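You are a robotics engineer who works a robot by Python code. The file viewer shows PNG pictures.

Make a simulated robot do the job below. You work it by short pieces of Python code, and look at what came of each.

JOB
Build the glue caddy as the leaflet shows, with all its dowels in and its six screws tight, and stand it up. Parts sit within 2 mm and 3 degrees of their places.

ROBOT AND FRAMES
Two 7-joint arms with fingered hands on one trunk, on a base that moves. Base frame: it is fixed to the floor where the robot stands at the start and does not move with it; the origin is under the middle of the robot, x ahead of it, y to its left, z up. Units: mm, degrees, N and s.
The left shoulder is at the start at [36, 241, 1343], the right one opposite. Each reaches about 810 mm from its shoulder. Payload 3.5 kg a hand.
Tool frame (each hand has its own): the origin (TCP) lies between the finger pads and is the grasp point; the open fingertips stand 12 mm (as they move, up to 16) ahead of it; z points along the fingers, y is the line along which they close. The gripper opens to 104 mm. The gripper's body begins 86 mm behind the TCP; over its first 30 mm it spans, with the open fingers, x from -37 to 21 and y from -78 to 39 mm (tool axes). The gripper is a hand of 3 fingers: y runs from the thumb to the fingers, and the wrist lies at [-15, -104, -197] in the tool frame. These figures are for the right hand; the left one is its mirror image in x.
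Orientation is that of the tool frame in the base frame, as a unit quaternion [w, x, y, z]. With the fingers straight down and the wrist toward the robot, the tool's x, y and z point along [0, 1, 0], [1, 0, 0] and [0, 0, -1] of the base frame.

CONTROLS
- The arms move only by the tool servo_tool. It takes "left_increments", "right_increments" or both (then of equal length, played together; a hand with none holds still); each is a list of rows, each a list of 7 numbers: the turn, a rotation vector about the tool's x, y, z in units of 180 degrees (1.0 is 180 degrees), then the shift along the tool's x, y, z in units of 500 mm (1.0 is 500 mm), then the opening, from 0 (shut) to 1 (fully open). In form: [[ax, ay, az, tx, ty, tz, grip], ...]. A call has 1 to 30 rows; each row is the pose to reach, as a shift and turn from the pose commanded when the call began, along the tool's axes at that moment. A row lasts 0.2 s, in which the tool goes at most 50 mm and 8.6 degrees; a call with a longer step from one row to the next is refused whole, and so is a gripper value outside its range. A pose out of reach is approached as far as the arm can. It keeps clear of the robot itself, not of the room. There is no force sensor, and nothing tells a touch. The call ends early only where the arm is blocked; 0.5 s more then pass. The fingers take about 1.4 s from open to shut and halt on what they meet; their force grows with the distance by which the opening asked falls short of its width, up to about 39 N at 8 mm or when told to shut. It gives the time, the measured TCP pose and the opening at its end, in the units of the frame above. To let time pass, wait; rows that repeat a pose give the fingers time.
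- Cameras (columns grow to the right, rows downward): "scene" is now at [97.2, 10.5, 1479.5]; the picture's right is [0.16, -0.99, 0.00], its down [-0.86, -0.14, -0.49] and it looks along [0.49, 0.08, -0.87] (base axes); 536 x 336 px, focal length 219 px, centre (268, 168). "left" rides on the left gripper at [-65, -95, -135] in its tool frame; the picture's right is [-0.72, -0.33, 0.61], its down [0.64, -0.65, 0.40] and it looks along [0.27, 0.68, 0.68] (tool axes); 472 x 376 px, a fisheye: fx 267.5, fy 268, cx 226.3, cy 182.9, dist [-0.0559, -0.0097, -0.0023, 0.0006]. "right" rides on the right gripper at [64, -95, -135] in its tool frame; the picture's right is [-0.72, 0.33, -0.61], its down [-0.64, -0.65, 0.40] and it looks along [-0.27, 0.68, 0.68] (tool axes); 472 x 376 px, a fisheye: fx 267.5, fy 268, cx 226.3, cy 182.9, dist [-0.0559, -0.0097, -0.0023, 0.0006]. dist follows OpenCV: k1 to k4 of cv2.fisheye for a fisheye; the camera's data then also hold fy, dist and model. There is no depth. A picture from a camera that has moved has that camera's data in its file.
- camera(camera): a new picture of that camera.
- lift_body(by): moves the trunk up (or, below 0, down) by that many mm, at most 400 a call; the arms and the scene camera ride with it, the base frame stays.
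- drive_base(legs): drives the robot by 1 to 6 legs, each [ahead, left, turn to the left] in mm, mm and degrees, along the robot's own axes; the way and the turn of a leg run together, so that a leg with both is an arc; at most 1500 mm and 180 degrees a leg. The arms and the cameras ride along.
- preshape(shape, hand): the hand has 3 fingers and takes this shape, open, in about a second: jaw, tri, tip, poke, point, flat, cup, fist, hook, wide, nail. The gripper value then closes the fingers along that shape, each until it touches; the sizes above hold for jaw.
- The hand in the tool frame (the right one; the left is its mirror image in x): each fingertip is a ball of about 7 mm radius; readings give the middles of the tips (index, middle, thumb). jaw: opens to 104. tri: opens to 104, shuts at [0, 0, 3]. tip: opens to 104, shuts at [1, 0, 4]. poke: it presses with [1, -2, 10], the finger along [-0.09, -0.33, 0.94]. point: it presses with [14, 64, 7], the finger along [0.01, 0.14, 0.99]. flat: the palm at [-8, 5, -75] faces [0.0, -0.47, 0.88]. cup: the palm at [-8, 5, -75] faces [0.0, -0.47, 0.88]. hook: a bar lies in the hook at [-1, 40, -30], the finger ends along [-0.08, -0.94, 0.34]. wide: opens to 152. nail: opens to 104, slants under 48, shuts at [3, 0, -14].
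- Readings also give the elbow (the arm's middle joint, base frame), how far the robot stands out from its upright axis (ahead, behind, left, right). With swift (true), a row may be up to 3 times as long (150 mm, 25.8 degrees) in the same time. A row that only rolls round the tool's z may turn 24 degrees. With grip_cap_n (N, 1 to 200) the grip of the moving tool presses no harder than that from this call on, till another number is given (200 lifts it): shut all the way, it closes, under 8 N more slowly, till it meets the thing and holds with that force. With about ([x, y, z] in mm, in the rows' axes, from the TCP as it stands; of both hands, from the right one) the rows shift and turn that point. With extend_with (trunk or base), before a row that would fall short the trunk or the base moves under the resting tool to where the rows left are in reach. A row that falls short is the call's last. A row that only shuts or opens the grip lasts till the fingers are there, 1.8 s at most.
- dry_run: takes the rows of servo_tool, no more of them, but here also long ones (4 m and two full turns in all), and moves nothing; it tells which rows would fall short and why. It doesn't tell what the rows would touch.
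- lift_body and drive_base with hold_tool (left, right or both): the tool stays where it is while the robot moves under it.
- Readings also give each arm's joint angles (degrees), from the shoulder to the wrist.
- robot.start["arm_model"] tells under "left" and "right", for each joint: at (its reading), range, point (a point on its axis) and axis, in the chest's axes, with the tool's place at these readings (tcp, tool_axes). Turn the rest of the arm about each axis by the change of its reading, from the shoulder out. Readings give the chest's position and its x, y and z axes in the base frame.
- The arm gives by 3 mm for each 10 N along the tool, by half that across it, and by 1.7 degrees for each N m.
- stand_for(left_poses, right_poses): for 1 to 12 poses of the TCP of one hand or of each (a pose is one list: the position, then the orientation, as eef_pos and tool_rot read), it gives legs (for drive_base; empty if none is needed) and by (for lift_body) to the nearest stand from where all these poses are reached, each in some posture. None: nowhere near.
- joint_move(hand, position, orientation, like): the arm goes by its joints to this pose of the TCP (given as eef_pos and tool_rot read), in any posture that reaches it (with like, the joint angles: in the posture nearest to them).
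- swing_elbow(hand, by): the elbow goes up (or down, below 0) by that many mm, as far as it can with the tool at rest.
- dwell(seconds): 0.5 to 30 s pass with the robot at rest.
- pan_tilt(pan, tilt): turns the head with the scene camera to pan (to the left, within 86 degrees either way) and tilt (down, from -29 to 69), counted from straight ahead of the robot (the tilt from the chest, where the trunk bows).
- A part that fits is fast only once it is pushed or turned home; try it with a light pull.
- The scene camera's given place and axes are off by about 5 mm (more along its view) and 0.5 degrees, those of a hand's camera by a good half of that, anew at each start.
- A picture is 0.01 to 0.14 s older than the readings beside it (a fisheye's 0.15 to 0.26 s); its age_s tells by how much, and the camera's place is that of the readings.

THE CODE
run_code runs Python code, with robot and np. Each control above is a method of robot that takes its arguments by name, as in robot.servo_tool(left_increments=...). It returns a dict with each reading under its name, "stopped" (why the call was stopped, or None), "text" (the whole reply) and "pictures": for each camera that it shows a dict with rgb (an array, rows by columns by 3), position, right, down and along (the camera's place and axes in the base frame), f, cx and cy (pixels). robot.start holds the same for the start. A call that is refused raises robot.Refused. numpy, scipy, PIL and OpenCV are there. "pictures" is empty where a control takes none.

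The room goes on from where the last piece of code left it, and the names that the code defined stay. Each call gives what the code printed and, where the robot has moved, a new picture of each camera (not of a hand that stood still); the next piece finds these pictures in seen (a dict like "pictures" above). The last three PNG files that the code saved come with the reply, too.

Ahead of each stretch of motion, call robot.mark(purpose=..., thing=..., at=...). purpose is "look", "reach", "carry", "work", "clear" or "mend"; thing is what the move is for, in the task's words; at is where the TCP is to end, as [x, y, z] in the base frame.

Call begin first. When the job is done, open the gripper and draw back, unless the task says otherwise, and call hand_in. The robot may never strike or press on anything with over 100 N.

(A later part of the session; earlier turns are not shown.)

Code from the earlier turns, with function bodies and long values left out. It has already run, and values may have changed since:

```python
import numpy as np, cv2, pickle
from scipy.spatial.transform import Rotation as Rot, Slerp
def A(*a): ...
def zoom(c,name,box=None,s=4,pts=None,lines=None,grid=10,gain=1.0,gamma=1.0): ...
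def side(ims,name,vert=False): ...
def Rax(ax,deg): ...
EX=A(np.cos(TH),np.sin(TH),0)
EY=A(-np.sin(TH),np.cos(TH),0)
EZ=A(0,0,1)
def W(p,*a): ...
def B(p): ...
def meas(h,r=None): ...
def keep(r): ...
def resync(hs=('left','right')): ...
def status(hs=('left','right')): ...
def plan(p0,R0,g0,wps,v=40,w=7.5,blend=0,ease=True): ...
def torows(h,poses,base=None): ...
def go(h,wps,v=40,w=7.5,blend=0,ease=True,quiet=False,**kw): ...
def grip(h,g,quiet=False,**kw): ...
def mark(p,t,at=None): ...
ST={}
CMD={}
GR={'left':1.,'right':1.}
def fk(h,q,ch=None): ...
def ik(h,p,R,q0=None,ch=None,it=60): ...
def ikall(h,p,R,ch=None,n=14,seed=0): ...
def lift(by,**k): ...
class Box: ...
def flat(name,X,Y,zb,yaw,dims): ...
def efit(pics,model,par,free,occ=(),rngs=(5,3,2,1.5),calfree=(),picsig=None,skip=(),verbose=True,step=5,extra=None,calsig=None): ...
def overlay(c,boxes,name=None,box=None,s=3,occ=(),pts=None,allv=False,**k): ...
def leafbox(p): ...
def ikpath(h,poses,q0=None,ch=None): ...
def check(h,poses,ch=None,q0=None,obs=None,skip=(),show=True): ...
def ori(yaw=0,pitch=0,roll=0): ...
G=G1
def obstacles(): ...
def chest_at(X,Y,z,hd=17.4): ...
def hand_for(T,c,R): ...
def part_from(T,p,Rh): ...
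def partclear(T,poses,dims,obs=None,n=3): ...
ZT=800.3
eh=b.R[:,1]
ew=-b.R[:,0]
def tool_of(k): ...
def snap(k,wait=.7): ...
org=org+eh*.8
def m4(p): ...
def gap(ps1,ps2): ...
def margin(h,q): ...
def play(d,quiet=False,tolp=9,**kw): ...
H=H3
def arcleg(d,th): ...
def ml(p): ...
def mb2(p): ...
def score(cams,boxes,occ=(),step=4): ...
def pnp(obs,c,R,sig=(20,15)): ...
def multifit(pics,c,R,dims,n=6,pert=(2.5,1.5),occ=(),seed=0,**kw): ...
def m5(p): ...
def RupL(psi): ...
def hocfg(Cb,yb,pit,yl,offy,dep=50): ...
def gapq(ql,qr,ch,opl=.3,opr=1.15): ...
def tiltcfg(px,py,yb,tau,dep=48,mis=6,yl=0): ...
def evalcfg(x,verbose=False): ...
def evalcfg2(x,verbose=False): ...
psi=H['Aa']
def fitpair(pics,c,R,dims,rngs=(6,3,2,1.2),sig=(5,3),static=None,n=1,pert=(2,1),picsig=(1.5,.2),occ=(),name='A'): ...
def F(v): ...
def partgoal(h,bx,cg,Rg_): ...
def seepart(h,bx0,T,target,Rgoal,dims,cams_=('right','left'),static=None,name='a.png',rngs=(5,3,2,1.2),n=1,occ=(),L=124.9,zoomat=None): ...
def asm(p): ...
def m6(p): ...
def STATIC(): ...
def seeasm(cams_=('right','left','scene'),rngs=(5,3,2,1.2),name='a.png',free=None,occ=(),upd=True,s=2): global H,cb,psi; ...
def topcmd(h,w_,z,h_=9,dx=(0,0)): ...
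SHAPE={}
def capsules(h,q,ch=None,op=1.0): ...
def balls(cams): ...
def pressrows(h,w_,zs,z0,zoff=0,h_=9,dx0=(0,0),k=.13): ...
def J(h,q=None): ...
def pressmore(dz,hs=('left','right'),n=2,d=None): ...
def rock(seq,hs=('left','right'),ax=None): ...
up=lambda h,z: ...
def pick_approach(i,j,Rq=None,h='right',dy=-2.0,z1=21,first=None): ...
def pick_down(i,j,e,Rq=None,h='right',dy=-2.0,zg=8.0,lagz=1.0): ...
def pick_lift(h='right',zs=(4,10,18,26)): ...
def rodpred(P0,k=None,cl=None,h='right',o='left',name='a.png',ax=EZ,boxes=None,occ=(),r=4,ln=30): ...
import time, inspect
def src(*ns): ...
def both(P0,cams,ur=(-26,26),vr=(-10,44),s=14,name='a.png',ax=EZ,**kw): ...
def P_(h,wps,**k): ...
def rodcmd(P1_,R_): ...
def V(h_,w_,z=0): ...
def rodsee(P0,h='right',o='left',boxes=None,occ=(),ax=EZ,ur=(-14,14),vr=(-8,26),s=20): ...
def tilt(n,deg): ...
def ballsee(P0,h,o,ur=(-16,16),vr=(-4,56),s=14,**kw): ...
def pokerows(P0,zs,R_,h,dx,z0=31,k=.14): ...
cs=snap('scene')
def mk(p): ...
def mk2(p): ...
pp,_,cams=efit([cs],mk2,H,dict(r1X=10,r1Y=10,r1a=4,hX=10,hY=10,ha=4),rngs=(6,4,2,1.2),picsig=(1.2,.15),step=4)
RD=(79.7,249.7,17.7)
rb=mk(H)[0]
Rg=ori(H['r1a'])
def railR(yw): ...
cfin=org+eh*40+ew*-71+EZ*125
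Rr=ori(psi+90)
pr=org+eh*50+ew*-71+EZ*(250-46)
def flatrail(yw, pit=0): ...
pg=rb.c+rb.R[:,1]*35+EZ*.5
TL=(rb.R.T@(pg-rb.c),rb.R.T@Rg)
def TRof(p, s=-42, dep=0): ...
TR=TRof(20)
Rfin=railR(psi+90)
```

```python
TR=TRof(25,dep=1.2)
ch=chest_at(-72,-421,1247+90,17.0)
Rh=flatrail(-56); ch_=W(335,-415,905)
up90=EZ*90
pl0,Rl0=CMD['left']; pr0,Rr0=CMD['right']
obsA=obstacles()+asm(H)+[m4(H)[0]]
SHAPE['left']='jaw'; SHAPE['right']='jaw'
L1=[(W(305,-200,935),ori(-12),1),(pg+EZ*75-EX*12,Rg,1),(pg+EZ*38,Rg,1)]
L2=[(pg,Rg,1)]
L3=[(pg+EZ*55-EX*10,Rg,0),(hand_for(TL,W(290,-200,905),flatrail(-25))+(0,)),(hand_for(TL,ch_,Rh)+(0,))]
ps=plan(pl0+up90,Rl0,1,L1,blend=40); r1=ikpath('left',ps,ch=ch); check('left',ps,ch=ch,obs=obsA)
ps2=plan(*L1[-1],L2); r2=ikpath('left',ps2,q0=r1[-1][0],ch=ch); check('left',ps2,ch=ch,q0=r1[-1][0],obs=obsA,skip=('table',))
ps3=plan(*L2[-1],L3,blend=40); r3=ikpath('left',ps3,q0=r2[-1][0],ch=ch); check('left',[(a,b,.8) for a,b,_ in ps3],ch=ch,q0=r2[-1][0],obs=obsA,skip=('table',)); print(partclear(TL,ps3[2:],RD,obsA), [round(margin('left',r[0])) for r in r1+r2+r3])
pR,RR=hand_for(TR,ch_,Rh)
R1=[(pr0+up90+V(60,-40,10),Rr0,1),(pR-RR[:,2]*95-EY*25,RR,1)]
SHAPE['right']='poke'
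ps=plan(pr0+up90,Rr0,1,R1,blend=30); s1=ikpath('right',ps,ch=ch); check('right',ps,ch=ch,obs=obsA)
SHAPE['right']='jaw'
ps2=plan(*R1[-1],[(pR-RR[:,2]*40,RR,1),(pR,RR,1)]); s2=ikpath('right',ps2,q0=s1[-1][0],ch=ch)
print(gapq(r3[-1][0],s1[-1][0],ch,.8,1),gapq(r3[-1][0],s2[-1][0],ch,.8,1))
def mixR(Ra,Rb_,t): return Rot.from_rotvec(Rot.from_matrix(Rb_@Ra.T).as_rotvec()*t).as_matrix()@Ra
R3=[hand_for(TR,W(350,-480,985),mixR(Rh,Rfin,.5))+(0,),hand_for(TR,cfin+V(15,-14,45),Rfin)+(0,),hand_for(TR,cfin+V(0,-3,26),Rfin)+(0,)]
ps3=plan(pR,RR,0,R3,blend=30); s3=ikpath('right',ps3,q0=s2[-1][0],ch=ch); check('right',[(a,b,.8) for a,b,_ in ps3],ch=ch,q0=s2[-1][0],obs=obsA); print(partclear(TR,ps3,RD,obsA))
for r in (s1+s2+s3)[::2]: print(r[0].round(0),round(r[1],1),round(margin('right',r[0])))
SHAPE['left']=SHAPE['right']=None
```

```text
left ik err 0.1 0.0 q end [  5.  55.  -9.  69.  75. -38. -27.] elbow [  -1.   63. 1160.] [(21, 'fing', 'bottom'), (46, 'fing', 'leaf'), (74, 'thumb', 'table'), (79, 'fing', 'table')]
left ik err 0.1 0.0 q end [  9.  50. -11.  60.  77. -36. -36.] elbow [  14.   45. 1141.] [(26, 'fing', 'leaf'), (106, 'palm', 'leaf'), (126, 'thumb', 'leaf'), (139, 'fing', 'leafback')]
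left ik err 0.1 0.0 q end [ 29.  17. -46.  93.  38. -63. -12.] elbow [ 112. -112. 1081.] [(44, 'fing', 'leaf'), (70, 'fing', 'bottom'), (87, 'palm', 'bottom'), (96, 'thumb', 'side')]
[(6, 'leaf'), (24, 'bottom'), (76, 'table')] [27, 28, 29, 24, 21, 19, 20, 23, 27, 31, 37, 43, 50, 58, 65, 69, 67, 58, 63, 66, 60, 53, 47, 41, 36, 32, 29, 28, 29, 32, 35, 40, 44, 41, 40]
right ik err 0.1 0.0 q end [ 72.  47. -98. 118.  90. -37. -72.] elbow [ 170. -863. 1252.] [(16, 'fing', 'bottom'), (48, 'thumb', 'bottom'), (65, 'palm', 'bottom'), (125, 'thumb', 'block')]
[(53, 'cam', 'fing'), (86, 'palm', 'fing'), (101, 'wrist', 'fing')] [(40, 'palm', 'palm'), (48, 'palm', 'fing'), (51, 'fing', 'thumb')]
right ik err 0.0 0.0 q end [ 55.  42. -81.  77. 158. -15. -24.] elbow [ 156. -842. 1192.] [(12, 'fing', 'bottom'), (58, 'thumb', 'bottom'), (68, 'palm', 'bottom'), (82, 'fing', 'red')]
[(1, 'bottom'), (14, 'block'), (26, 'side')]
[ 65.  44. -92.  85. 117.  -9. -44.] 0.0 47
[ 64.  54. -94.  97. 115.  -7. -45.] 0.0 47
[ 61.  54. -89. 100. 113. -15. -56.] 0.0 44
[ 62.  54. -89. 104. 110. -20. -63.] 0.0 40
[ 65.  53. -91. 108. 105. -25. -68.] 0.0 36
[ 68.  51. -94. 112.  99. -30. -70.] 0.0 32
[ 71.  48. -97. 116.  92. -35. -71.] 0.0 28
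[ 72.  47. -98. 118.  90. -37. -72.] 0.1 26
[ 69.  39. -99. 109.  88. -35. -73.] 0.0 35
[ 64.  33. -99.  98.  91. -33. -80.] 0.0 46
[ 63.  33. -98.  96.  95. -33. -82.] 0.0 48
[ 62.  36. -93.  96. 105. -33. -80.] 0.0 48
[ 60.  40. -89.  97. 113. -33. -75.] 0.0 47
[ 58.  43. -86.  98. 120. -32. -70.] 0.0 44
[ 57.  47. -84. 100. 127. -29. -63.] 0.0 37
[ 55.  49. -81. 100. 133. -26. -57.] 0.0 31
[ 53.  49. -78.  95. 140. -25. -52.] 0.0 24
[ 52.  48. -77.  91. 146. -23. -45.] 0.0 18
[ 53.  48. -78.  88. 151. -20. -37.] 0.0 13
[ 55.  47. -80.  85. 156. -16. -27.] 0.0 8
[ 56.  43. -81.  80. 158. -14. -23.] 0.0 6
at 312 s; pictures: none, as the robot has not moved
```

```python
print([(j['range']) for j in robot.start['arm_model']['right']['joints']] if 'joints' in robot.start['arm_model']['right'] else robot.start['arm_model']['right'].keys())
for dz in (40,90):
  ch=chest_at(-72,-421,1247+dz,17.0)
  for p_ in (25,35):
    sol=ikall('right',*hand_for(TRof(p_,dep=1.2),cfin+V(0,0,15),Rfin),ch=ch,n=24)
    print('dz',dz,'p',p_)
    for s in sorted(sol,key=lambda s:-margin('right',s[0] if isinstance(s,tuple) else s))[:5]:
        q=s[0] if isinstance(s,tuple) else s
        print('   ',A(q).round(0),round(margin('right',q)),B(fk('right',q,ch)[2][3]).round(0))
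```

```text
dict_keys(['at', 'range', 'point', 'axis', 'slides', 'tcp', 'tool_axes'])
dz 40 p 25
Traceback (most recent call last):
  File "code195", line 9, in <module>
    print('   ',A(q).round(0),round(margin('right',q)),B(fk('right',q,ch)[2][3]).round(0))
                                                         ~~^^^^^^^^^^^^^^
IndexError: invalid index to scalar variable.
at 312 s; pictures: none, as the robot has not moved
```

```python
print(robot.start['arm_model']['right']['range']); print(sol[0])
for dz in (40,90):
  ch=chest_at(-72,-421,1247+dz,17.0)
  for p_ in (25,35):
    sol=ikall('right',*hand_for(TRof(p_,dep=1.2),cfin+V(0,0,15),Rfin),ch=ch,n=24)
    print('dz',dz,'p',p_)
    qs=[[x for x in s if np.size(x)==7][0] for s in sol]
    for q in sorted(qs,key=lambda q:-margin('right',q))[:6]:
        print('   ',A(q).round(0),round(margin('right',q)),B(fk('right',A(q),ch)[2][3]).round(0))
```

```text
[[-66.0, 170.0], [-23.0, 147.0], [-147.0, 147.0], [2.0, 144.0], [-164.0, 164.0], [-115.0, 115.0], [-172.0, 172.0]]
(np.float64(56.58895884585628), array([ 33.93,  34.07, -36.89,  87.41,  88.93, -34.43,  25.25]))
dz 40 p 25
    [ 34.  34. -37.  87.  89. -34.  25.] 57 [ 119. -818. 1071.]
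    [ 41.  40. -50.  87.  98. -26.  24.] 57 [ 131. -840. 1100.]
    [ 25.  15.  -9.  87.  70. -57.  20.] 38 [ 101. -734. 1021.]
    [ 25.  13.  -7.  87.  69. -59.  19.] 36 [ 100. -725. 1019.]
    [ 70.  47. -96.  87.   8.   9. 136.] 36 [ 177. -863. 1189.]
    [ 25.  12.  -5.  87.  68. -60.  18.] 35 [ 100. -721. 1018.]
dz 40 p 35
    [ 36.  34. -37.  92.  71. -41.  38.] 52 [ 126. -817. 1076.]
    [  72.   47.  -93.   92.  -92.    9. -129.] 43 [ 178. -865. 1198.]
    [ 28.  19. -16.  92.  61. -57.  28.] 42 [ 110. -753. 1032.]
    [ 27.  15. -11.  92.  59. -61.  26.] 38 [ 109. -737. 1026.]
    [  83.   46. -109.   92.  118.   -1.   29.] 38 [ 194. -860. 1231.]
    [ 26.  13.  -9.  92.  57. -63.  24.] 36 [ 108. -727. 1023.]
dz 90 p 25
    [ 32.  29. -36.  75.  98. -34.   9.] 52 [ 112. -792. 1109.]
    [  72.   39. -110.   75.   45.   19.  104.] 37 [ 189. -832. 1236.]
    [ 24.  11.  -7.  75.  74. -55.   7.] 34 [  95. -716. 1070.]
    [ 24.   9.  -4.  75.  72. -57.   6.] 32 [  95. -707. 1069.]
    [ 24.   5.   1.  75.  67. -61.   4.] 28 [  95. -690. 1067.]
    [ 24.  -1.   9.  75.  61. -67.   1.] 22 [  98. -662. 1067.]
dz 90 p 35
    [ 46.  39. -62.  82.  91. -22.  28.] 62 [ 141. -832. 1163.]
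    [ 33.  30. -38.  82.  77. -37.  25.] 53 [ 116. -798. 1116.]
    [ 25.  11.  -9.  81.  60. -58.  14.] 34 [  97. -716. 1071.]
    [ 25.  10.  -8.  82.  60. -58.  14.] 33 [  97. -713. 1071.]
    [ 24.   9.  -7.  82.  59. -59.  13.] 32 [  97. -707. 1070.]
    [ 24.   0.   4.  82.  51. -67.   7.] 23 [  97. -667. 1066.]
at 312 s; pictures: none, as the robot has not moved
```

```python
mark('reach','rail',pg)
lift(90)
keep(robot.preshape(shape='jaw',hand='left')); GR['left']=1.
resync(); status()
L1=[(W(305,-200,935),ori(-12),1),(pg+EZ*75-EX*12,Rg,1),(pg+EZ*38,Rg,1)]
R1=[(CMD['right'][0]+V(60,-40,10),CMD['right'][1],1),(pR-RR[:,2]*95-EY*25,RR,1)]
psl=P_('left',L1,blend=40,v=45); psr=P_('right',R1,blend=30,v=30)
check('left',psl,obs=obsA); check('right',psr,obs=obsA); print(len(psl),len(psr),gap(psl,psr))
for hh,ps in (('left',psl),('right',psr)): print(robot.dry_run(**{hh+'_increments':torows(hh,ps)})['text'][:60])
```

```text
left bench [ 405.46 -382.87  971.2 ] off [0. 0. 0.] ang [0. 0. 0.] open 0.1 q [20.2, -5.5, -41.5, 97.2, -28.7, -81.9, 0.5] elbow [  79. -231. 1058.]
right bench [ 476.16 -530.78  968.8 ] off [0. 0. 0.] ang [0. 0. 0.] open 0.0 q [44.3, 36.2, -58.5, 81.4, 85.9, -26.3, -31.7] elbow [ 146. -827. 1156.]
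t 314.1 robot bench [ -71.88 -420.65] head 17.0 chest z 1337.7 stopped None
left bench [ 406.14 -382.03  972.3 ] off [0. 0. 0.] ang [0. 0. 0.] open 96.3 q [20.2, -5.5, -41.5, 97.2, -28.7, -82.0, 0.5] elbow [  79. -233. 1061.]
right bench [ 475.28 -530.92  970.4 ] off [0. 0. 0.] ang [0. 0. 0.] open 0.0 q [44.4, 36.3, -58.6, 81.5, 85.8, -26.2, -31.6] elbow [ 144. -827. 1156.]
t 315.0 robot bench [ -71.88 -420.65] head 17.0 chest z 1337.8 stopped None
left ik err 0.1 0.0 q end [  5.  39.  15.  70.  58. -54. -37.] elbow [   5.   13. 1109.] [(21, 'fing', 'bottom'), (46, 'fing', 'leaf'), (74, 'thumb', 'table'), (79, 'fing', 'table')]
right ik err 0.1 0.0 q end [ 49.  45. -71. 118.  81. -54. -72.] elbow [ 138. -859. 1183.] [(13, 'fing', 'bottom'), (45, 'thumb', 'bottom'), (62, 'palm', 'bottom'), (124, 'thumb', 'block')]
15 15 (103, 0, 'fing', 'fing')
every row is in reach
left fingertips at the last pose, as n
every row is in reach
right fingertips at the last pose, as
at 315 s; pictures: scene, right, left
```

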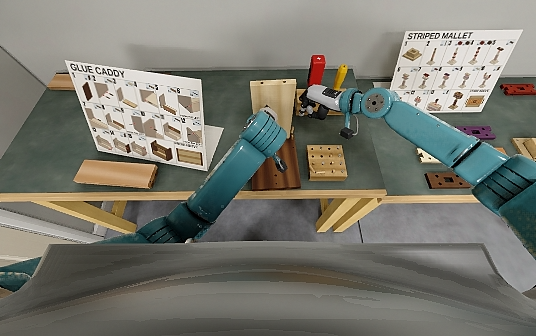

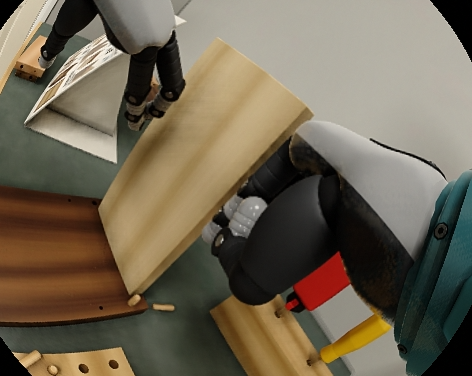

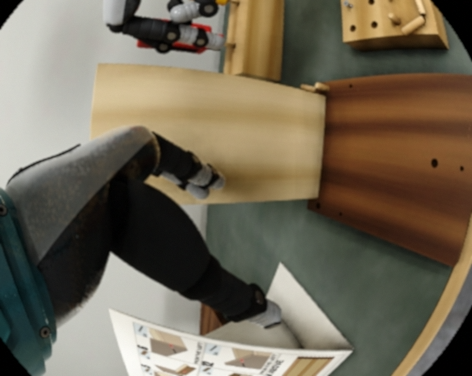

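```python
play({'left':psl,'right':psr},quiet=True)
keep(robot.preshape(shape='jaw',hand='right')); GR['right']=1.
cl=snap('left'); cs=snap('scene')
def mk3(p): return mk(p)+[leafbox(G)]
pp,_,cams=efit([cl],mk3,H,dict(r1X=4,r1Y=6,r1a=2,hX=3,hY=3,ha=1),rngs=(6,4,2,1.2),picsig=(1.5,.15),step=4)
overlay(cams[0],mk3(pp),'a.png',s=2,gamma=.7)
p,R=tool_of(cams[0]); rb=mk(pp)[0]; print('hand in rail',rb.R.T@(p-rb.c),np.degrees(Rot.from_matrix(rb.R.T@R@TL[1].T).as_rotvec()),'vis-cmd',B(p-CMD['left'][0]))
```

```text
r1X=349.90(0.33) r1Y=82.51(0.55) r1a=-5.26(0.11) hX=350.00(3.00) hY=80.00(3.00) ha=-5.60(1.00)
resid [(261, 182, 0.13)]
hand in rail [ 0.55 33.78 38.02] [-0.14 -0.08 -0.3 ] vis-cmd [ 1.14 -0.72 -0.48]
at 322 s; pictures: scene, right, left, a.png
```

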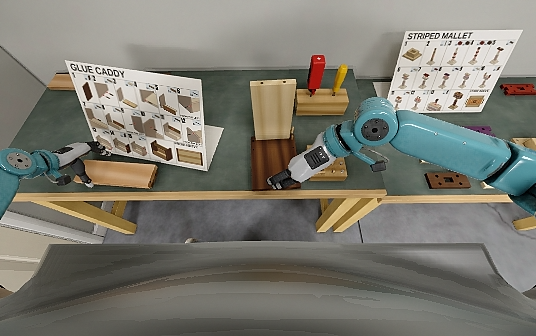

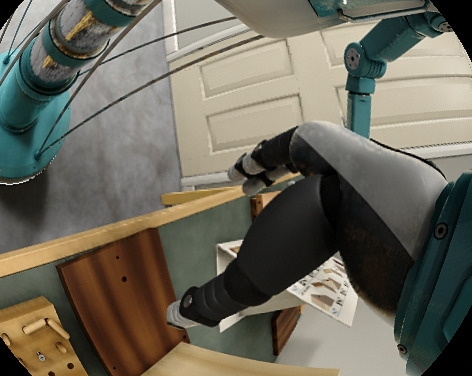

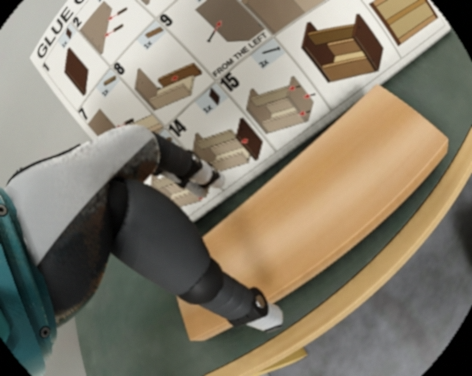

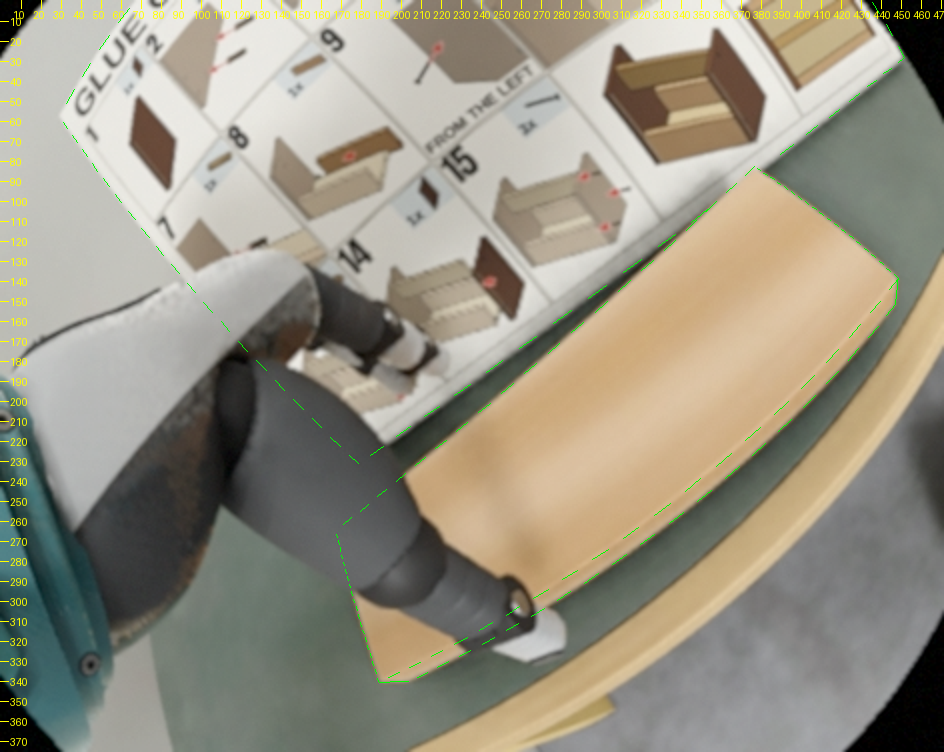

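```python
H.update(r1X=pp['r1X'],r1Y=pp['r1Y'],r1a=pp['r1a'])
go('left',[(pg-EZ*.5,Rg,.96)],v=22,quiet=True)
grip('left',0,grip_cap_n=30)
print(ST['r']['left_fingertips'])
mark('carry','rail',hand_for(TL,ch_,Rh)[0])
go('left',[(pg+EZ*30-EX*8,Rg,0)],v=14,quiet=True)
cl=snap('left')
st=[leafbox(G)]
bx,cams=fitpair([cl,snap('scene')],*part_from(TL,*meas('left')),RD,static=st+STATIC())
p,R=meas('left'); TLm=(bx.R.T@(p-bx.c),bx.R.T@R); print(TLm[0],np.degrees(Rot.from_matrix(TLm[1]@TL[1].T).as_rotvec()),ST['r']['left_opening'])
overlay(cams[0],[bx]+st,'a.png',s=2,gamma=.7)
```

```text
left bench [353.39 115.09 827.6 ] off [ 0.97 -1.73  0.45] ang [-0.13 -0.22 -0.43] open 77.0 q [7.1, 46.4, -3.6, 59.8, 73.8, -39.6, -39.4] elbow [  16.   34. 1131.]
t 326.7 robot bench [ -71.88 -420.65] head 17.0 chest z 1337.4 stopped None
[[-6.3, 43.6, 4.3], [10.9, 45.2, 4.5], [0.2, -43.7, 4.0]]
score [  0.64 607.  ]
[ 0.55 37.74 -0.21] [-0.58  2.13  2.51] 76.8
at 329 s; pictures: scene, left, a.png
```

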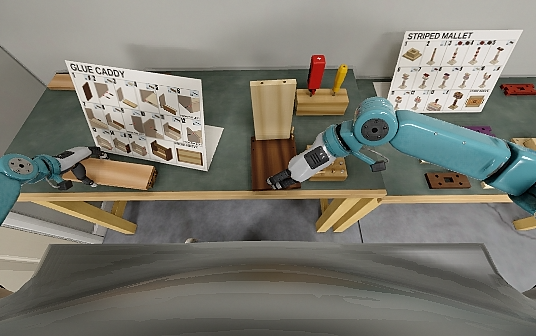

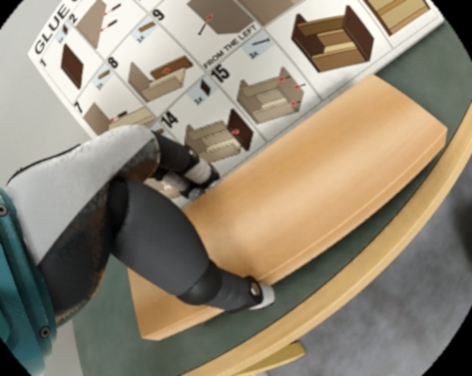

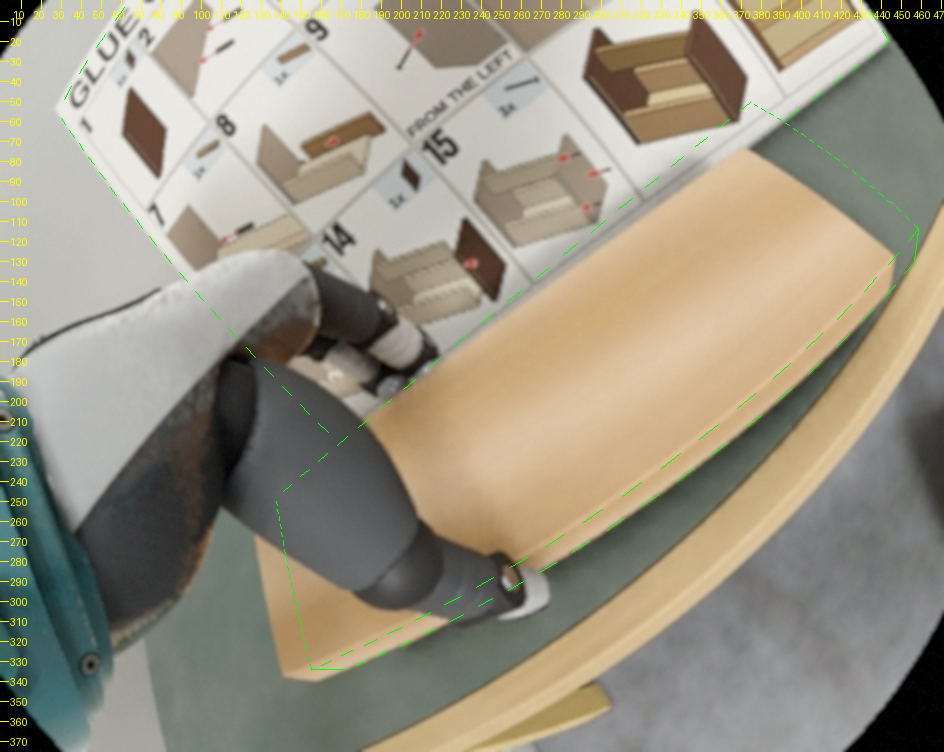

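```python
c0,R0=part_from(TL,*meas('left')); p,R=meas('left'); best=[]
pics=[cl,snap('scene')]
for a in (6,9,12):
    Q=Rax(R0[:,0],a); bx,cams=fitpair(pics,p+Q@(c0-p),Q@R0,RD,static=st+STATIC()); best.append((score(cams,[bx]+st)[0],bx,cams))
_,bx,cams=max(best,key=lambda b:b[0])
TLm=(bx.R.T@(p-bx.c),bx.R.T@R); print(TLm[0],np.degrees(Rot.from_matrix(TLm[1]@TL[1].T).as_rotvec()),ST['r']['left_fingertips'])
print('ends',B(bx.c-bx.R[:,1]*125-bx.R[:,2]*9),B(bx.c+bx.R[:,1]*125-bx.R[:,2]*9))
side([overlay(cams[0],[bx]+st,None,s=2,gamma=.7),overlay(cams[1],[bx]+st,None,box=(50,140,180,210),s=7)],'a.png')
```

```text
score [  0.76 617.  ]
score [  0.76 617.  ]
score [  0.77 617.  ]
[ 0.11 33.78  1.16] [-8.71  0.19 -0.56] [[-6.3, 43.6, 4.3], [11.2, 44.2, 4.0], [0.2, -43.7, 4.0]]
ends [330.93 -38.02 822.36] [352.59 208.16 860.13]
at 331 s; pictures: a.png
```

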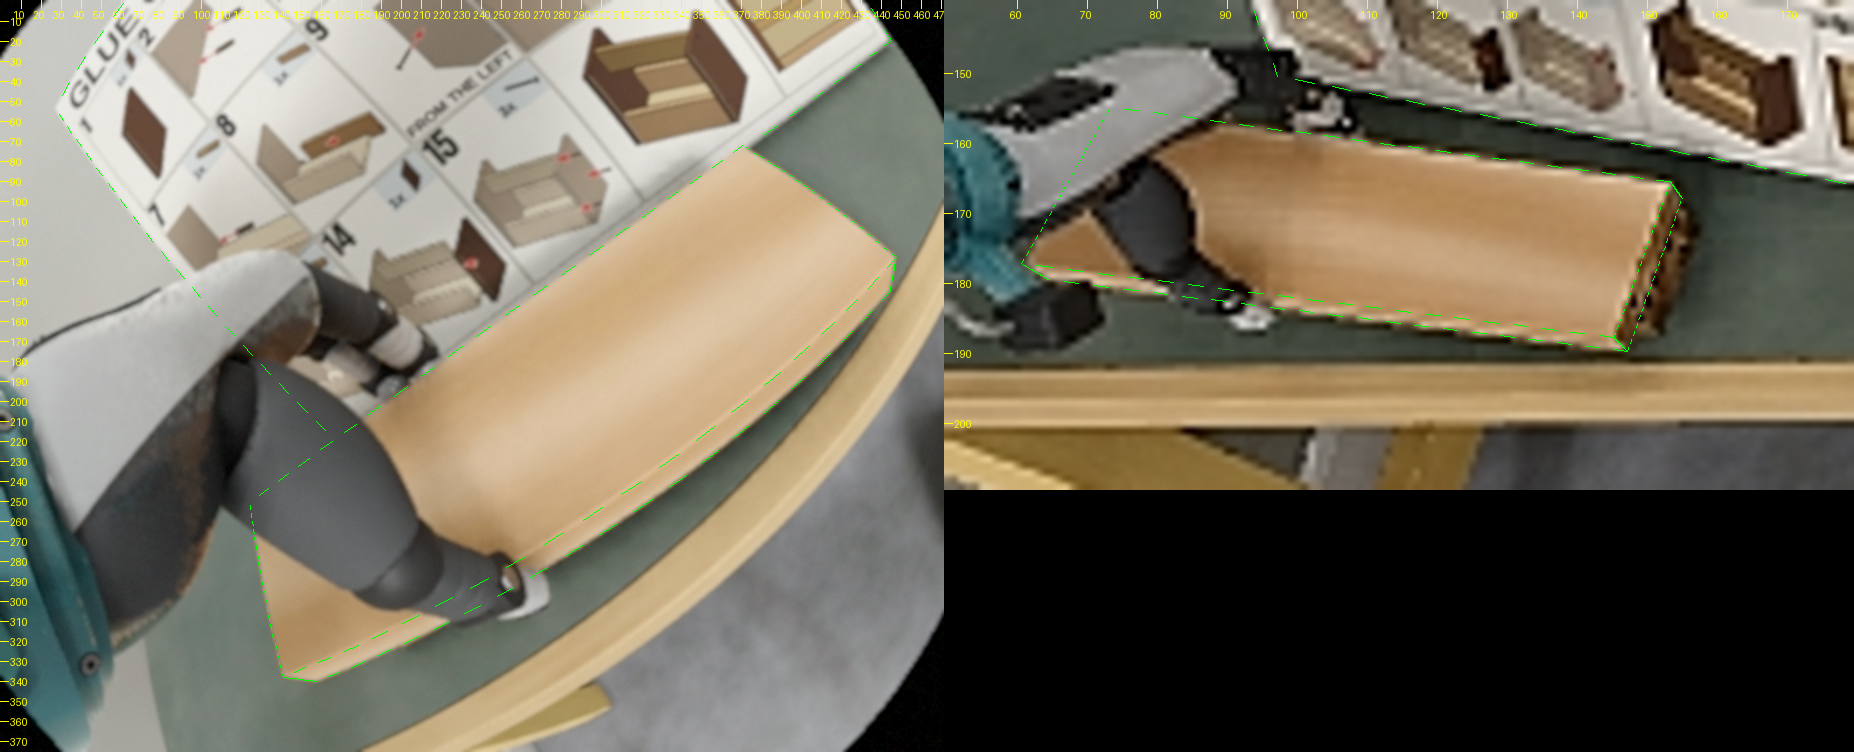

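```python
time.sleep(2)
cl2=snap('left')
bx2,cams=fitpair([cl2,snap('scene')],bx.c,bx.R,RD,static=st+STATIC(),rngs=(3,2,1.2))
p,R=meas('left'); TLm=(bx2.R.T@(p-bx2.c),bx2.R.T@R); print(TLm[0],np.degrees(Rot.from_matrix(TLm[1]@TL[1].T).as_rotvec()))
print('ends',B(bx2.c-bx2.R[:,1]*125-bx2.R[:,2]*9),B(p))
a=zoom(cl,None,(360,60,472,180),6,gamma=.7); b=zoom(cl2,None,(360,60,472,180),6,gamma=.7); c=zoom(snap('scene'),None,(135,158,170,198),18,gamma=.7)
side([a,b,c],'a.png')
```

```text
score [  0.77 617.  ]
[ 0.08 33.91  1.12] [-8.69  0.19 -0.56]
ends [330.96 -38.17 822.44] [344.6 116.8 856.4]
at 334 s; pictures: a.png
```

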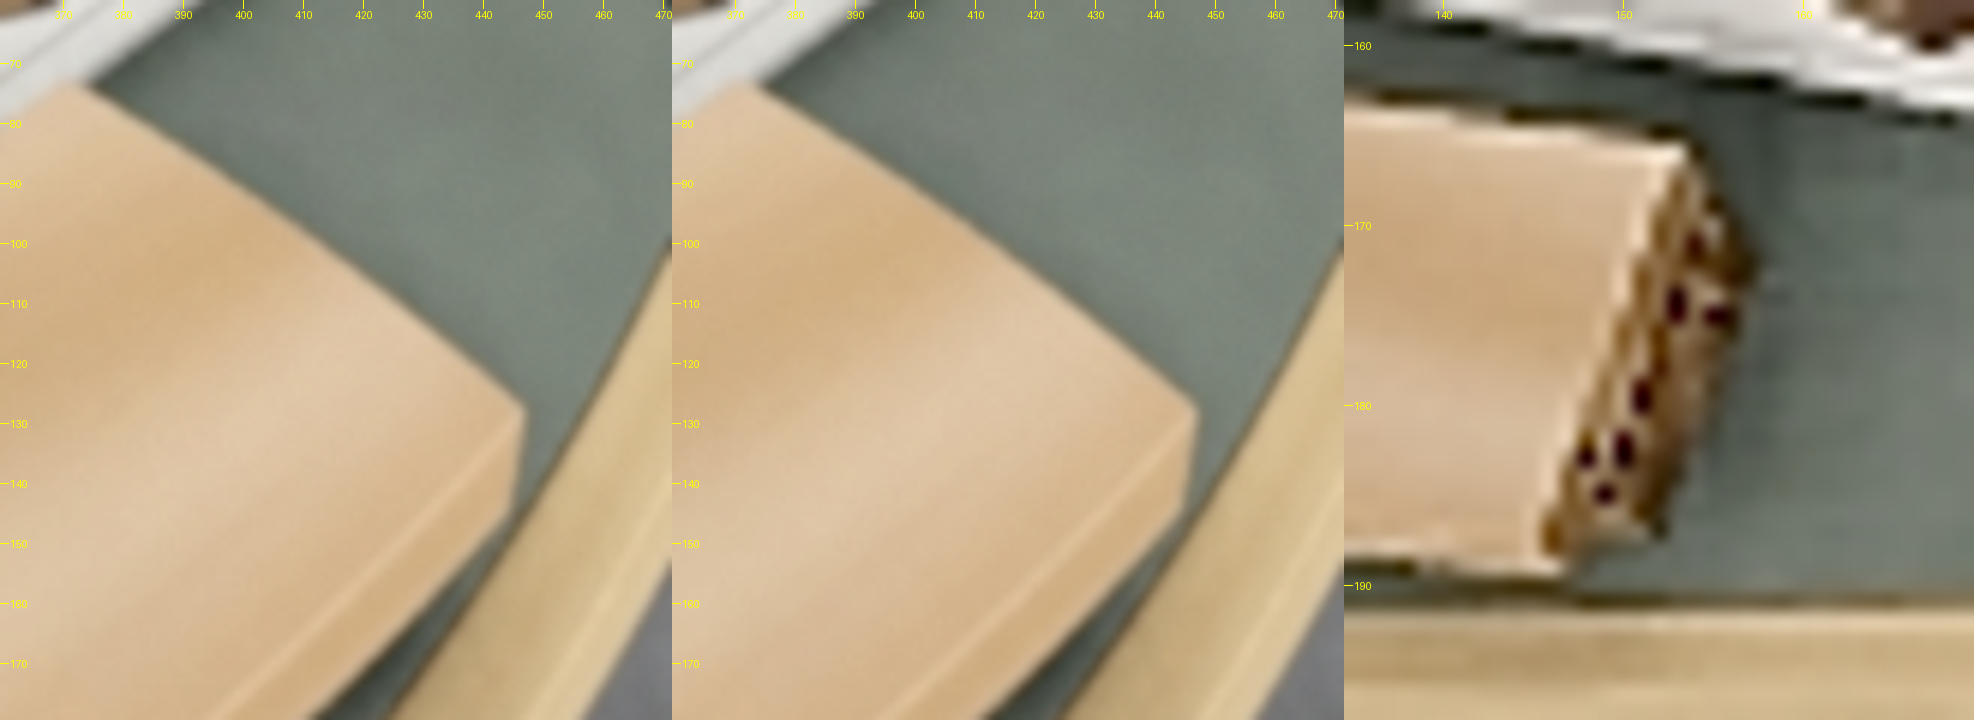

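```python
p0,R0=CMD['left']
play({'left':[(p0,R0,0)]+P_('left',[(p0+EZ*32-EX*8,R0,0)],v=14)},quiet=True,grip_cap_n=200)
cl=snap('left')
def heldfit(h,T,dims,cams_,static,rngs=(5,3,2,1.2),ref=None,tries=((0,0,0),),name='a.png'):
    pics=[snap(k_) for k_ in cams_]; p,R=meas(h); c0,R0=part_from(T,p,R); best=[]
    for t in tries:
        Q=R0@Rot.from_rotvec(np.radians(t)).as_matrix()@R0.T
        bx,cams=fitpair(pics,p+Q@(c0-p),Q@R0,dims,static=static,rngs=rngs); best.append((score(cams,[bx]+static)[0],bx,cams))
    _,bx,cams=max(best,key=lambda b:b[0]); Tm=(bx.R.T@(p-bx.c),bx.R.T@R); ref=ref or T
    print('hand in part',Tm[0],'rot',np.degrees(Rot.from_matrix(Tm[1]@ref[1].T).as_rotvec()),'open',ST['r'][h+'_opening'])
    if name: side([overlay(c_,[bx]+static,None,s=2,gamma=.7) for c_ in cams if c_['name']!='scene'],name)
    return bx,Tm,cams
bx,TLm,cams=heldfit('left',TLm,RD,('left','scene'),st+STATIC(),ref=TL,tries=((0,0,0),(4,0,0),(9,0,0)))
print('ends',B(bx.c-bx.R[:,1]*125-bx.R[:,2]*9),ST['r']['left_fingertips'])
```

```text
score [  0.75 621.  ]
score [  0.75 621.  ]
score [  0.64 621.  ]
hand in part [-0.   34.03  0.21] rot [-8.91  0.28 -0.11] open 72.6
ends [321.91 -38.17 854.63] [[-6.3, 43.6, 4.3], [10.1, 45.1, 4.1], [0.4, -44.4, 3.0]]
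at 338 s; pictures: scene, left, a.png
```

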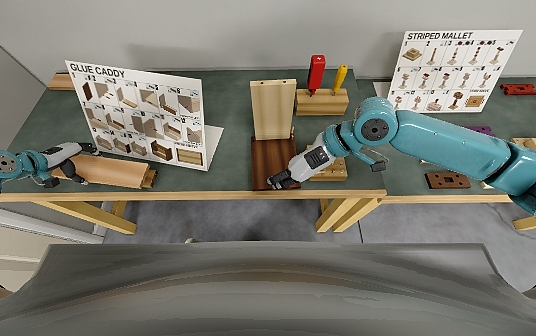

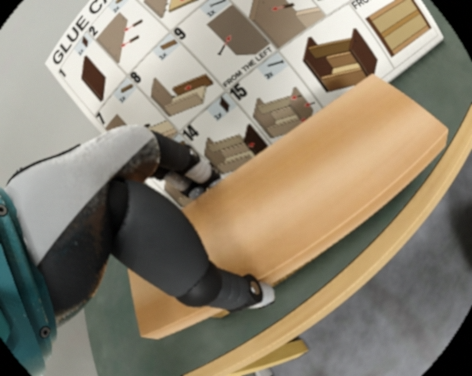

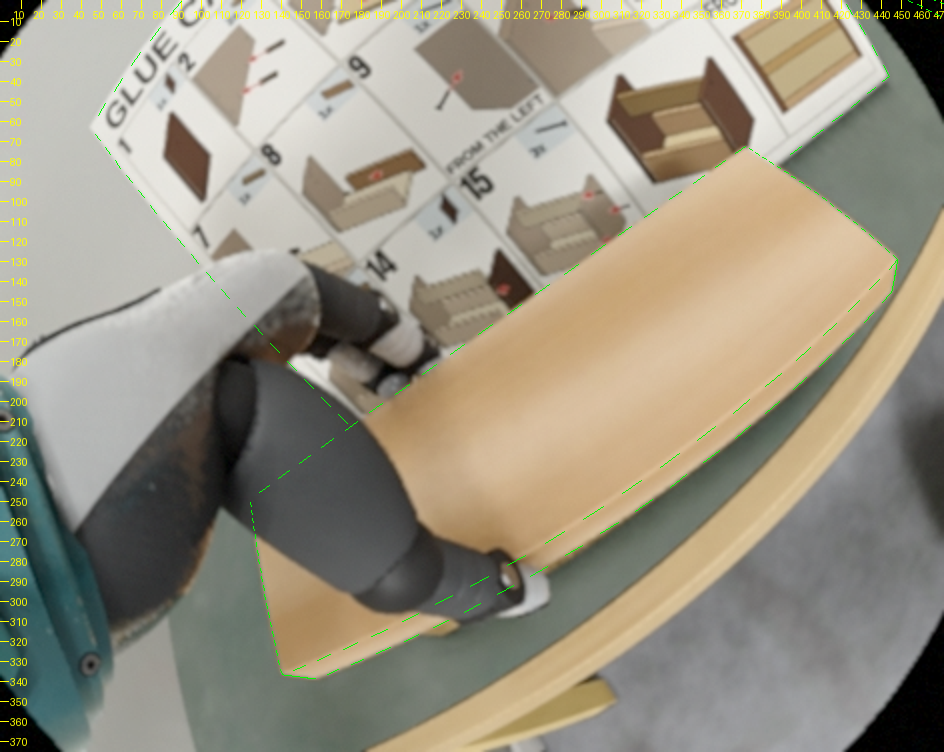

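```python
Rh=flatrail(-56,-4); ch_=W(335,-415,905)
print(B(Rh[:,1]))
L3=[(hand_for(TLm,W(288,-190,905),flatrail(-22,4))+(0,)),(hand_for(TLm,ch_,Rh)+(0,))]
ps=P_('left',L3,blend=60,v=36); check('left',[(a,b,.8) for a,b,_ in ps],obs=obsA); print(partclear(TLm,ps,RD,obsA),len(ps))
qr=A(ST['r']['right_joint angles']); rr=ikpath('left',ps); print(gapq(rr[-1][0],qr,None,.8,1))
# rail against the waiting right hand
def boxdist(bx,P): 
    l=np.abs((P-bx.c)@bx.R)-A(bx.d if hasattr(bx,'d') else bx.dims)/2; return np.linalg.norm(np.maximum(l,0),axis=-1)
print(vars(bx).keys())
print(robot.dry_run(left_increments=torows('left',ps))['text'][:50])
```

```text
[ 0.83  0.56 -0.07]
left ik err 0.2 0.0 q end [ 30.  15. -39.  85.  52. -66. -19.] elbow [ 121. -123. 1083.] [(46, 'fing', 'leaf'), (65, 'fing', 'bottom'), (71, 'palm', 'bottom'), (85, 'palm', 'leaf')]
[(0, 'leaf'), (24, 'bottom'), (57, 'table')] 17
[(81, 'cam', 'fing'), (110, 'palm', 'fing'), (128, 'cam', 'palm')]
dict_keys(['name', 'c', 'R', 'h'])
every row is in reach
left fingertips at the last
at 340 s; pictures: scene
```

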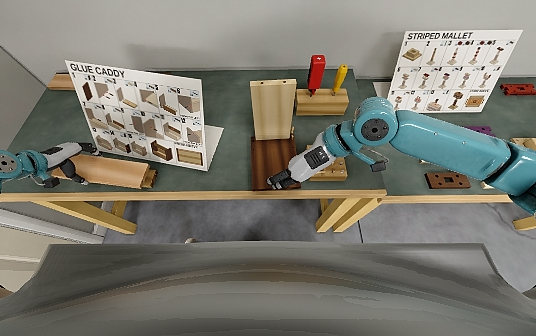

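```python
def boxdist(bx,P):
    l=np.abs((P-bx.c)@bx.R)-bx.h; return np.linalg.norm(np.maximum(l,0),axis=-1)
def parthand(T,poses,dims,h,q,op=1):
    w=(999,)
    for i,ps_ in enumerate(poses):
        c,R=part_from(T,ps_[0],ps_[1]); b=Box('p',c,R,dims)
        for n,a,b_,r in capsules(h,q,None,op):
            d=boxdist(b,a+np.linspace(0,1,8)[:,None]*(b_-a)).min()-r; w=min(w,(round(d),i,n))
    return w
for X,Y,Z,yw in ((300,-280,925,-18),(295,-240,935,-15),(290,-300,915,-22)):
    L3=[(hand_for(TLm,W(X,Y,Z),flatrail(yw,4))+(0,)),(hand_for(TLm,ch_,Rh)+(0,))]
    ps=P_('left',L3,blend=50,v=36); print(X,Y,Z,yw,partclear(TLm,ps,RD,obsA),parthand(TLm,ps,RD,'right',qr),len(ps))
```

```text
300 -280 925 -18 [(19, 'leaf'), (24, 'bottom'), (58, 'table')] (80, 13, 'fing') 18
295 -240 935 -15 [(23, 'leaf'), (24, 'bottom'), (59, 'table')] (77, 12, 'fing') 17
290 -300 915 -22 [(24, 'bottom'), (26, 'leaf'), (57, 'table')] (82, 16, 'fing') 18
at 340 s; pictures: none, as the robot has not moved
```

```python
L3=[(hand_for(TLm,W(295,-250,932),flatrail(-16,4))+(0,)),(hand_for(TLm,ch_,Rh)+(0,))]
ps=P_('left',L3,blend=50,v=36); print(partclear(TLm,ps,RD,obsA))
play({'left':ps},quiet=True)
bx,TLm,cams=heldfit('left',TLm,RD,('left','right','scene'),STATIC(),ref=TL)
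print(B(bx.c),np.degrees(Rot.from_matrix(bx.R@Rh.T).as_rotvec()))
```

```text
[(24, 'bottom'), (25, 'leaf'), (58, 'table')]
score [  0.72 906.  ]
hand in part [ 1.42 32.74  0.53] rot [-11.77   0.24  -0.66] open 71.1
[ 332.43 -416.93  902.94] [ 2.14 -1.84  0.09]
at 346 s; pictures: scene, left, a.png
```

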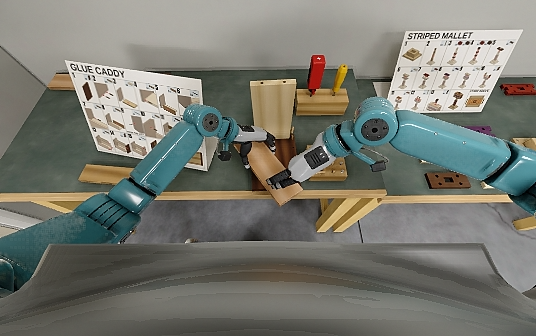

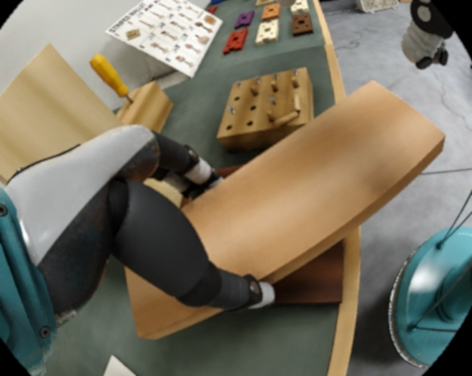

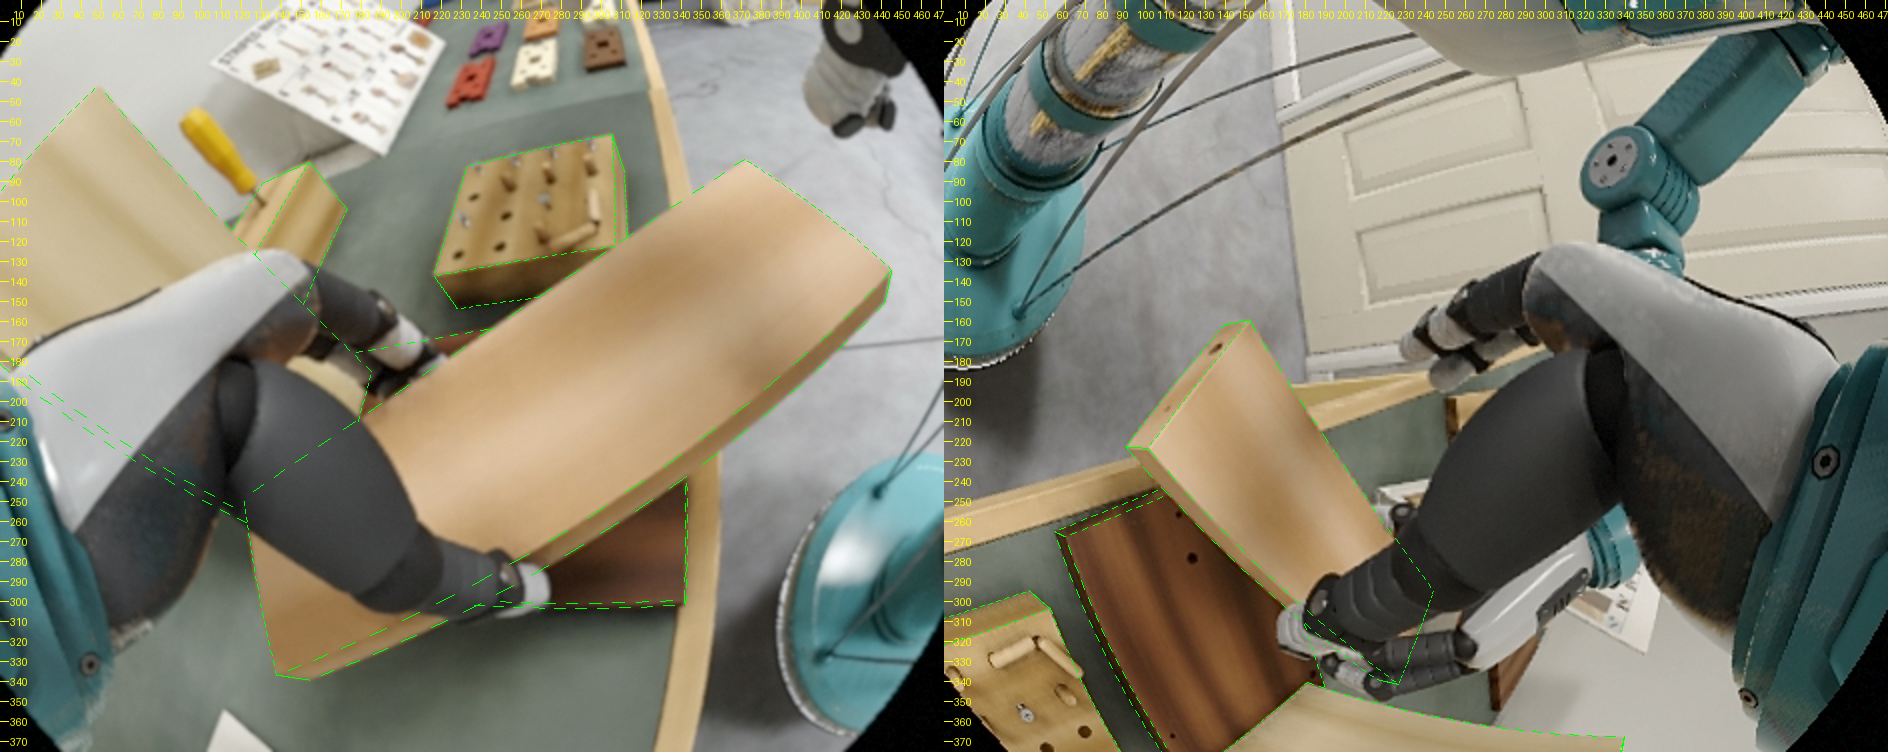

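```python
TR=TRof(23,s=-22,dep=1.2)
pR,RR=hand_for(TR,bx.c,bx.R)
ps=P_('right',[(pR-RR[:,2]*50,RR,1),(pR-RR[:,2]*22,RR,1)],blend=20,v=25)
ql=A(ST['r']['left_joint angles']); rr=ikpath('right',ps+[(pR,RR,1)])
print([gapq(ql,r[0],None,.8,1)[0] for r in rr[-3:]],gapq(ql,rr[-1][0],None,.8,.8),rr[-1][0].round(0))
mark('reach','rail',pR)
play({'right':ps},quiet=True)
bx,TLm,cams=heldfit('left',TLm,RD,('left','right','scene'),STATIC(),ref=TL,rngs=(3,2,1.2))
p,R=tool_of(cams[1]); print('right in rail',bx.R.T@(p-bx.c),'want',TR[0]-TR[1][:,2]*22,np.degrees(Rot.from_matrix(bx.R.T@R@TR[1].T).as_rotvec()),'vis-cmd',B(p-CMD['right'][0]))
```

```text
[(46, 'fing', 'thumb'), (43, 'fing', 'thumb'), (34, 'fing', 'thumb')] [(34, 'palm', 'palm'), (34, 'thumb', 'fing'), (35, 'fing', 'thumb')] [ 47.  26. -74.  90.  81. -53. -84.]
score [  0.64 904.  ]
hand in part [ 1.34 32.93  1.76] rot [-11.66  -0.13  -0.47] open 71.2
right in rail [ -1.98 -30.35  23.  ] want [  0.   -30.6   21.95] [ 0.13 -0.28  0.22] vis-cmd [-0.74  1.89  0.19]
at 349 s; pictures: scene, right, a.png
```

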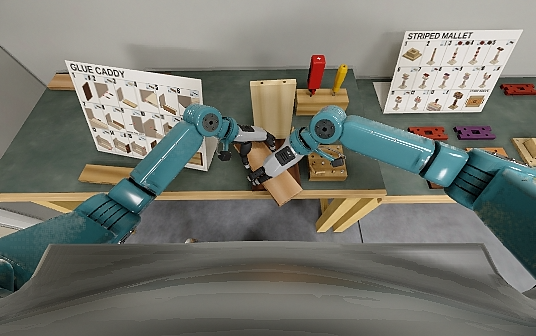

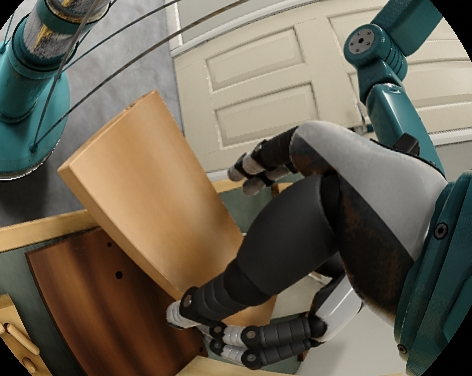

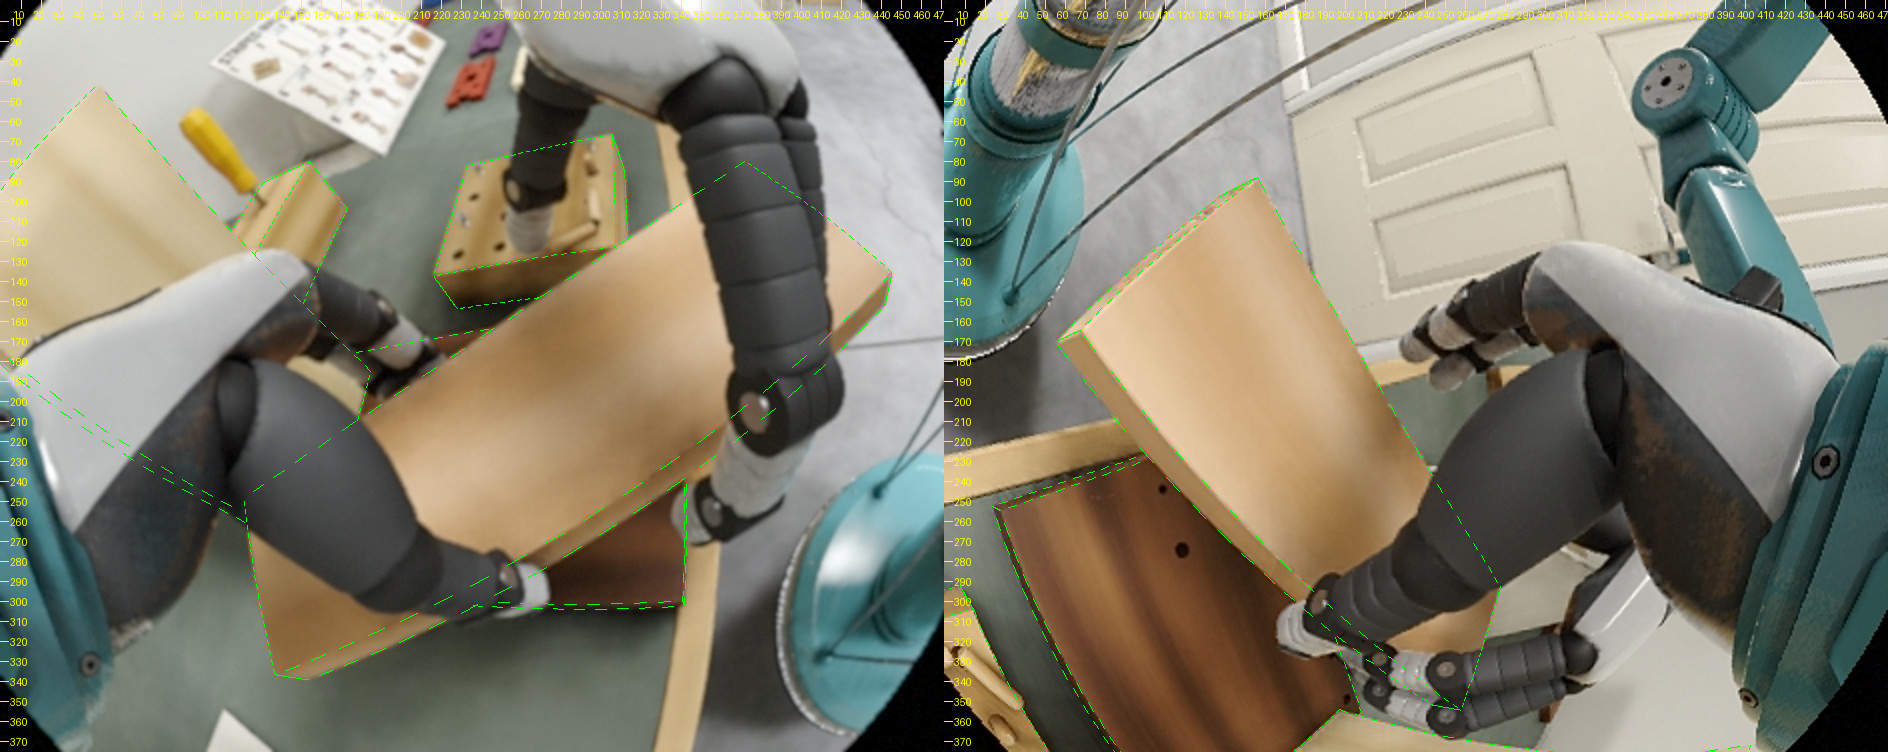

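```python
pR,RR=hand_for(TR,bx.c,bx.R)
go('right',[(pR+bx.R@A(1.2,0,-1.0),RR,.95)],v=12,quiet=True)
grip('right',0,grip_cap_n=200); print(ST['r']['right_fingertips'])
k=snap('right'); cl=snap('left')
bx,cams=fitpair([cl,k,snap('scene')],bx.c,bx.R,RD,static=STATIC(),rngs=(4,2,1.2))
p,R=tool_of(cams[1]); print('right in rail',bx.R.T@(p-bx.c),np.degrees(Rot.from_matrix(bx.R.T@R@TR[1].T).as_rotvec()))
print([ (bx.R.T@(p+R@t-bx.c)).round(1) for t in A(ST['r']['right_fingertips'])])
side([overlay(c_,[bx],None,s=2,gamma=.7) for c_ in cams[:2]],'a.png')
```

```text
right bench [ 313.71 -430.2   902.5 ] off [-1.28 -0.09 -0.73] ang [-0.09 -0.17  0.28] open 77.4 q [46.7, 26.3, -73.4, 90.1, 81.0, -53.1, -84.3] elbow [ 165. -776. 1136.]
t 353.0 robot bench [ -71.88 -420.65] head 17.0 chest z 1337.3 stopped None
[[4.8, 44.0, 4.3], [-11.0, 43.8, 4.4], [0.2, -44.2, 4.2]]
score [  0.61 911.  ]
right in rail [  0.37 -21.36  -0.25] [0.6  0.14 0.76]
[array([-43.6, -24.6,  -6. ]), array([-43.6, -10.1,   0.2]), array([ 44.5, -19.3,  -4.3])]
at 353 s; pictures: scene, right, a.png
```

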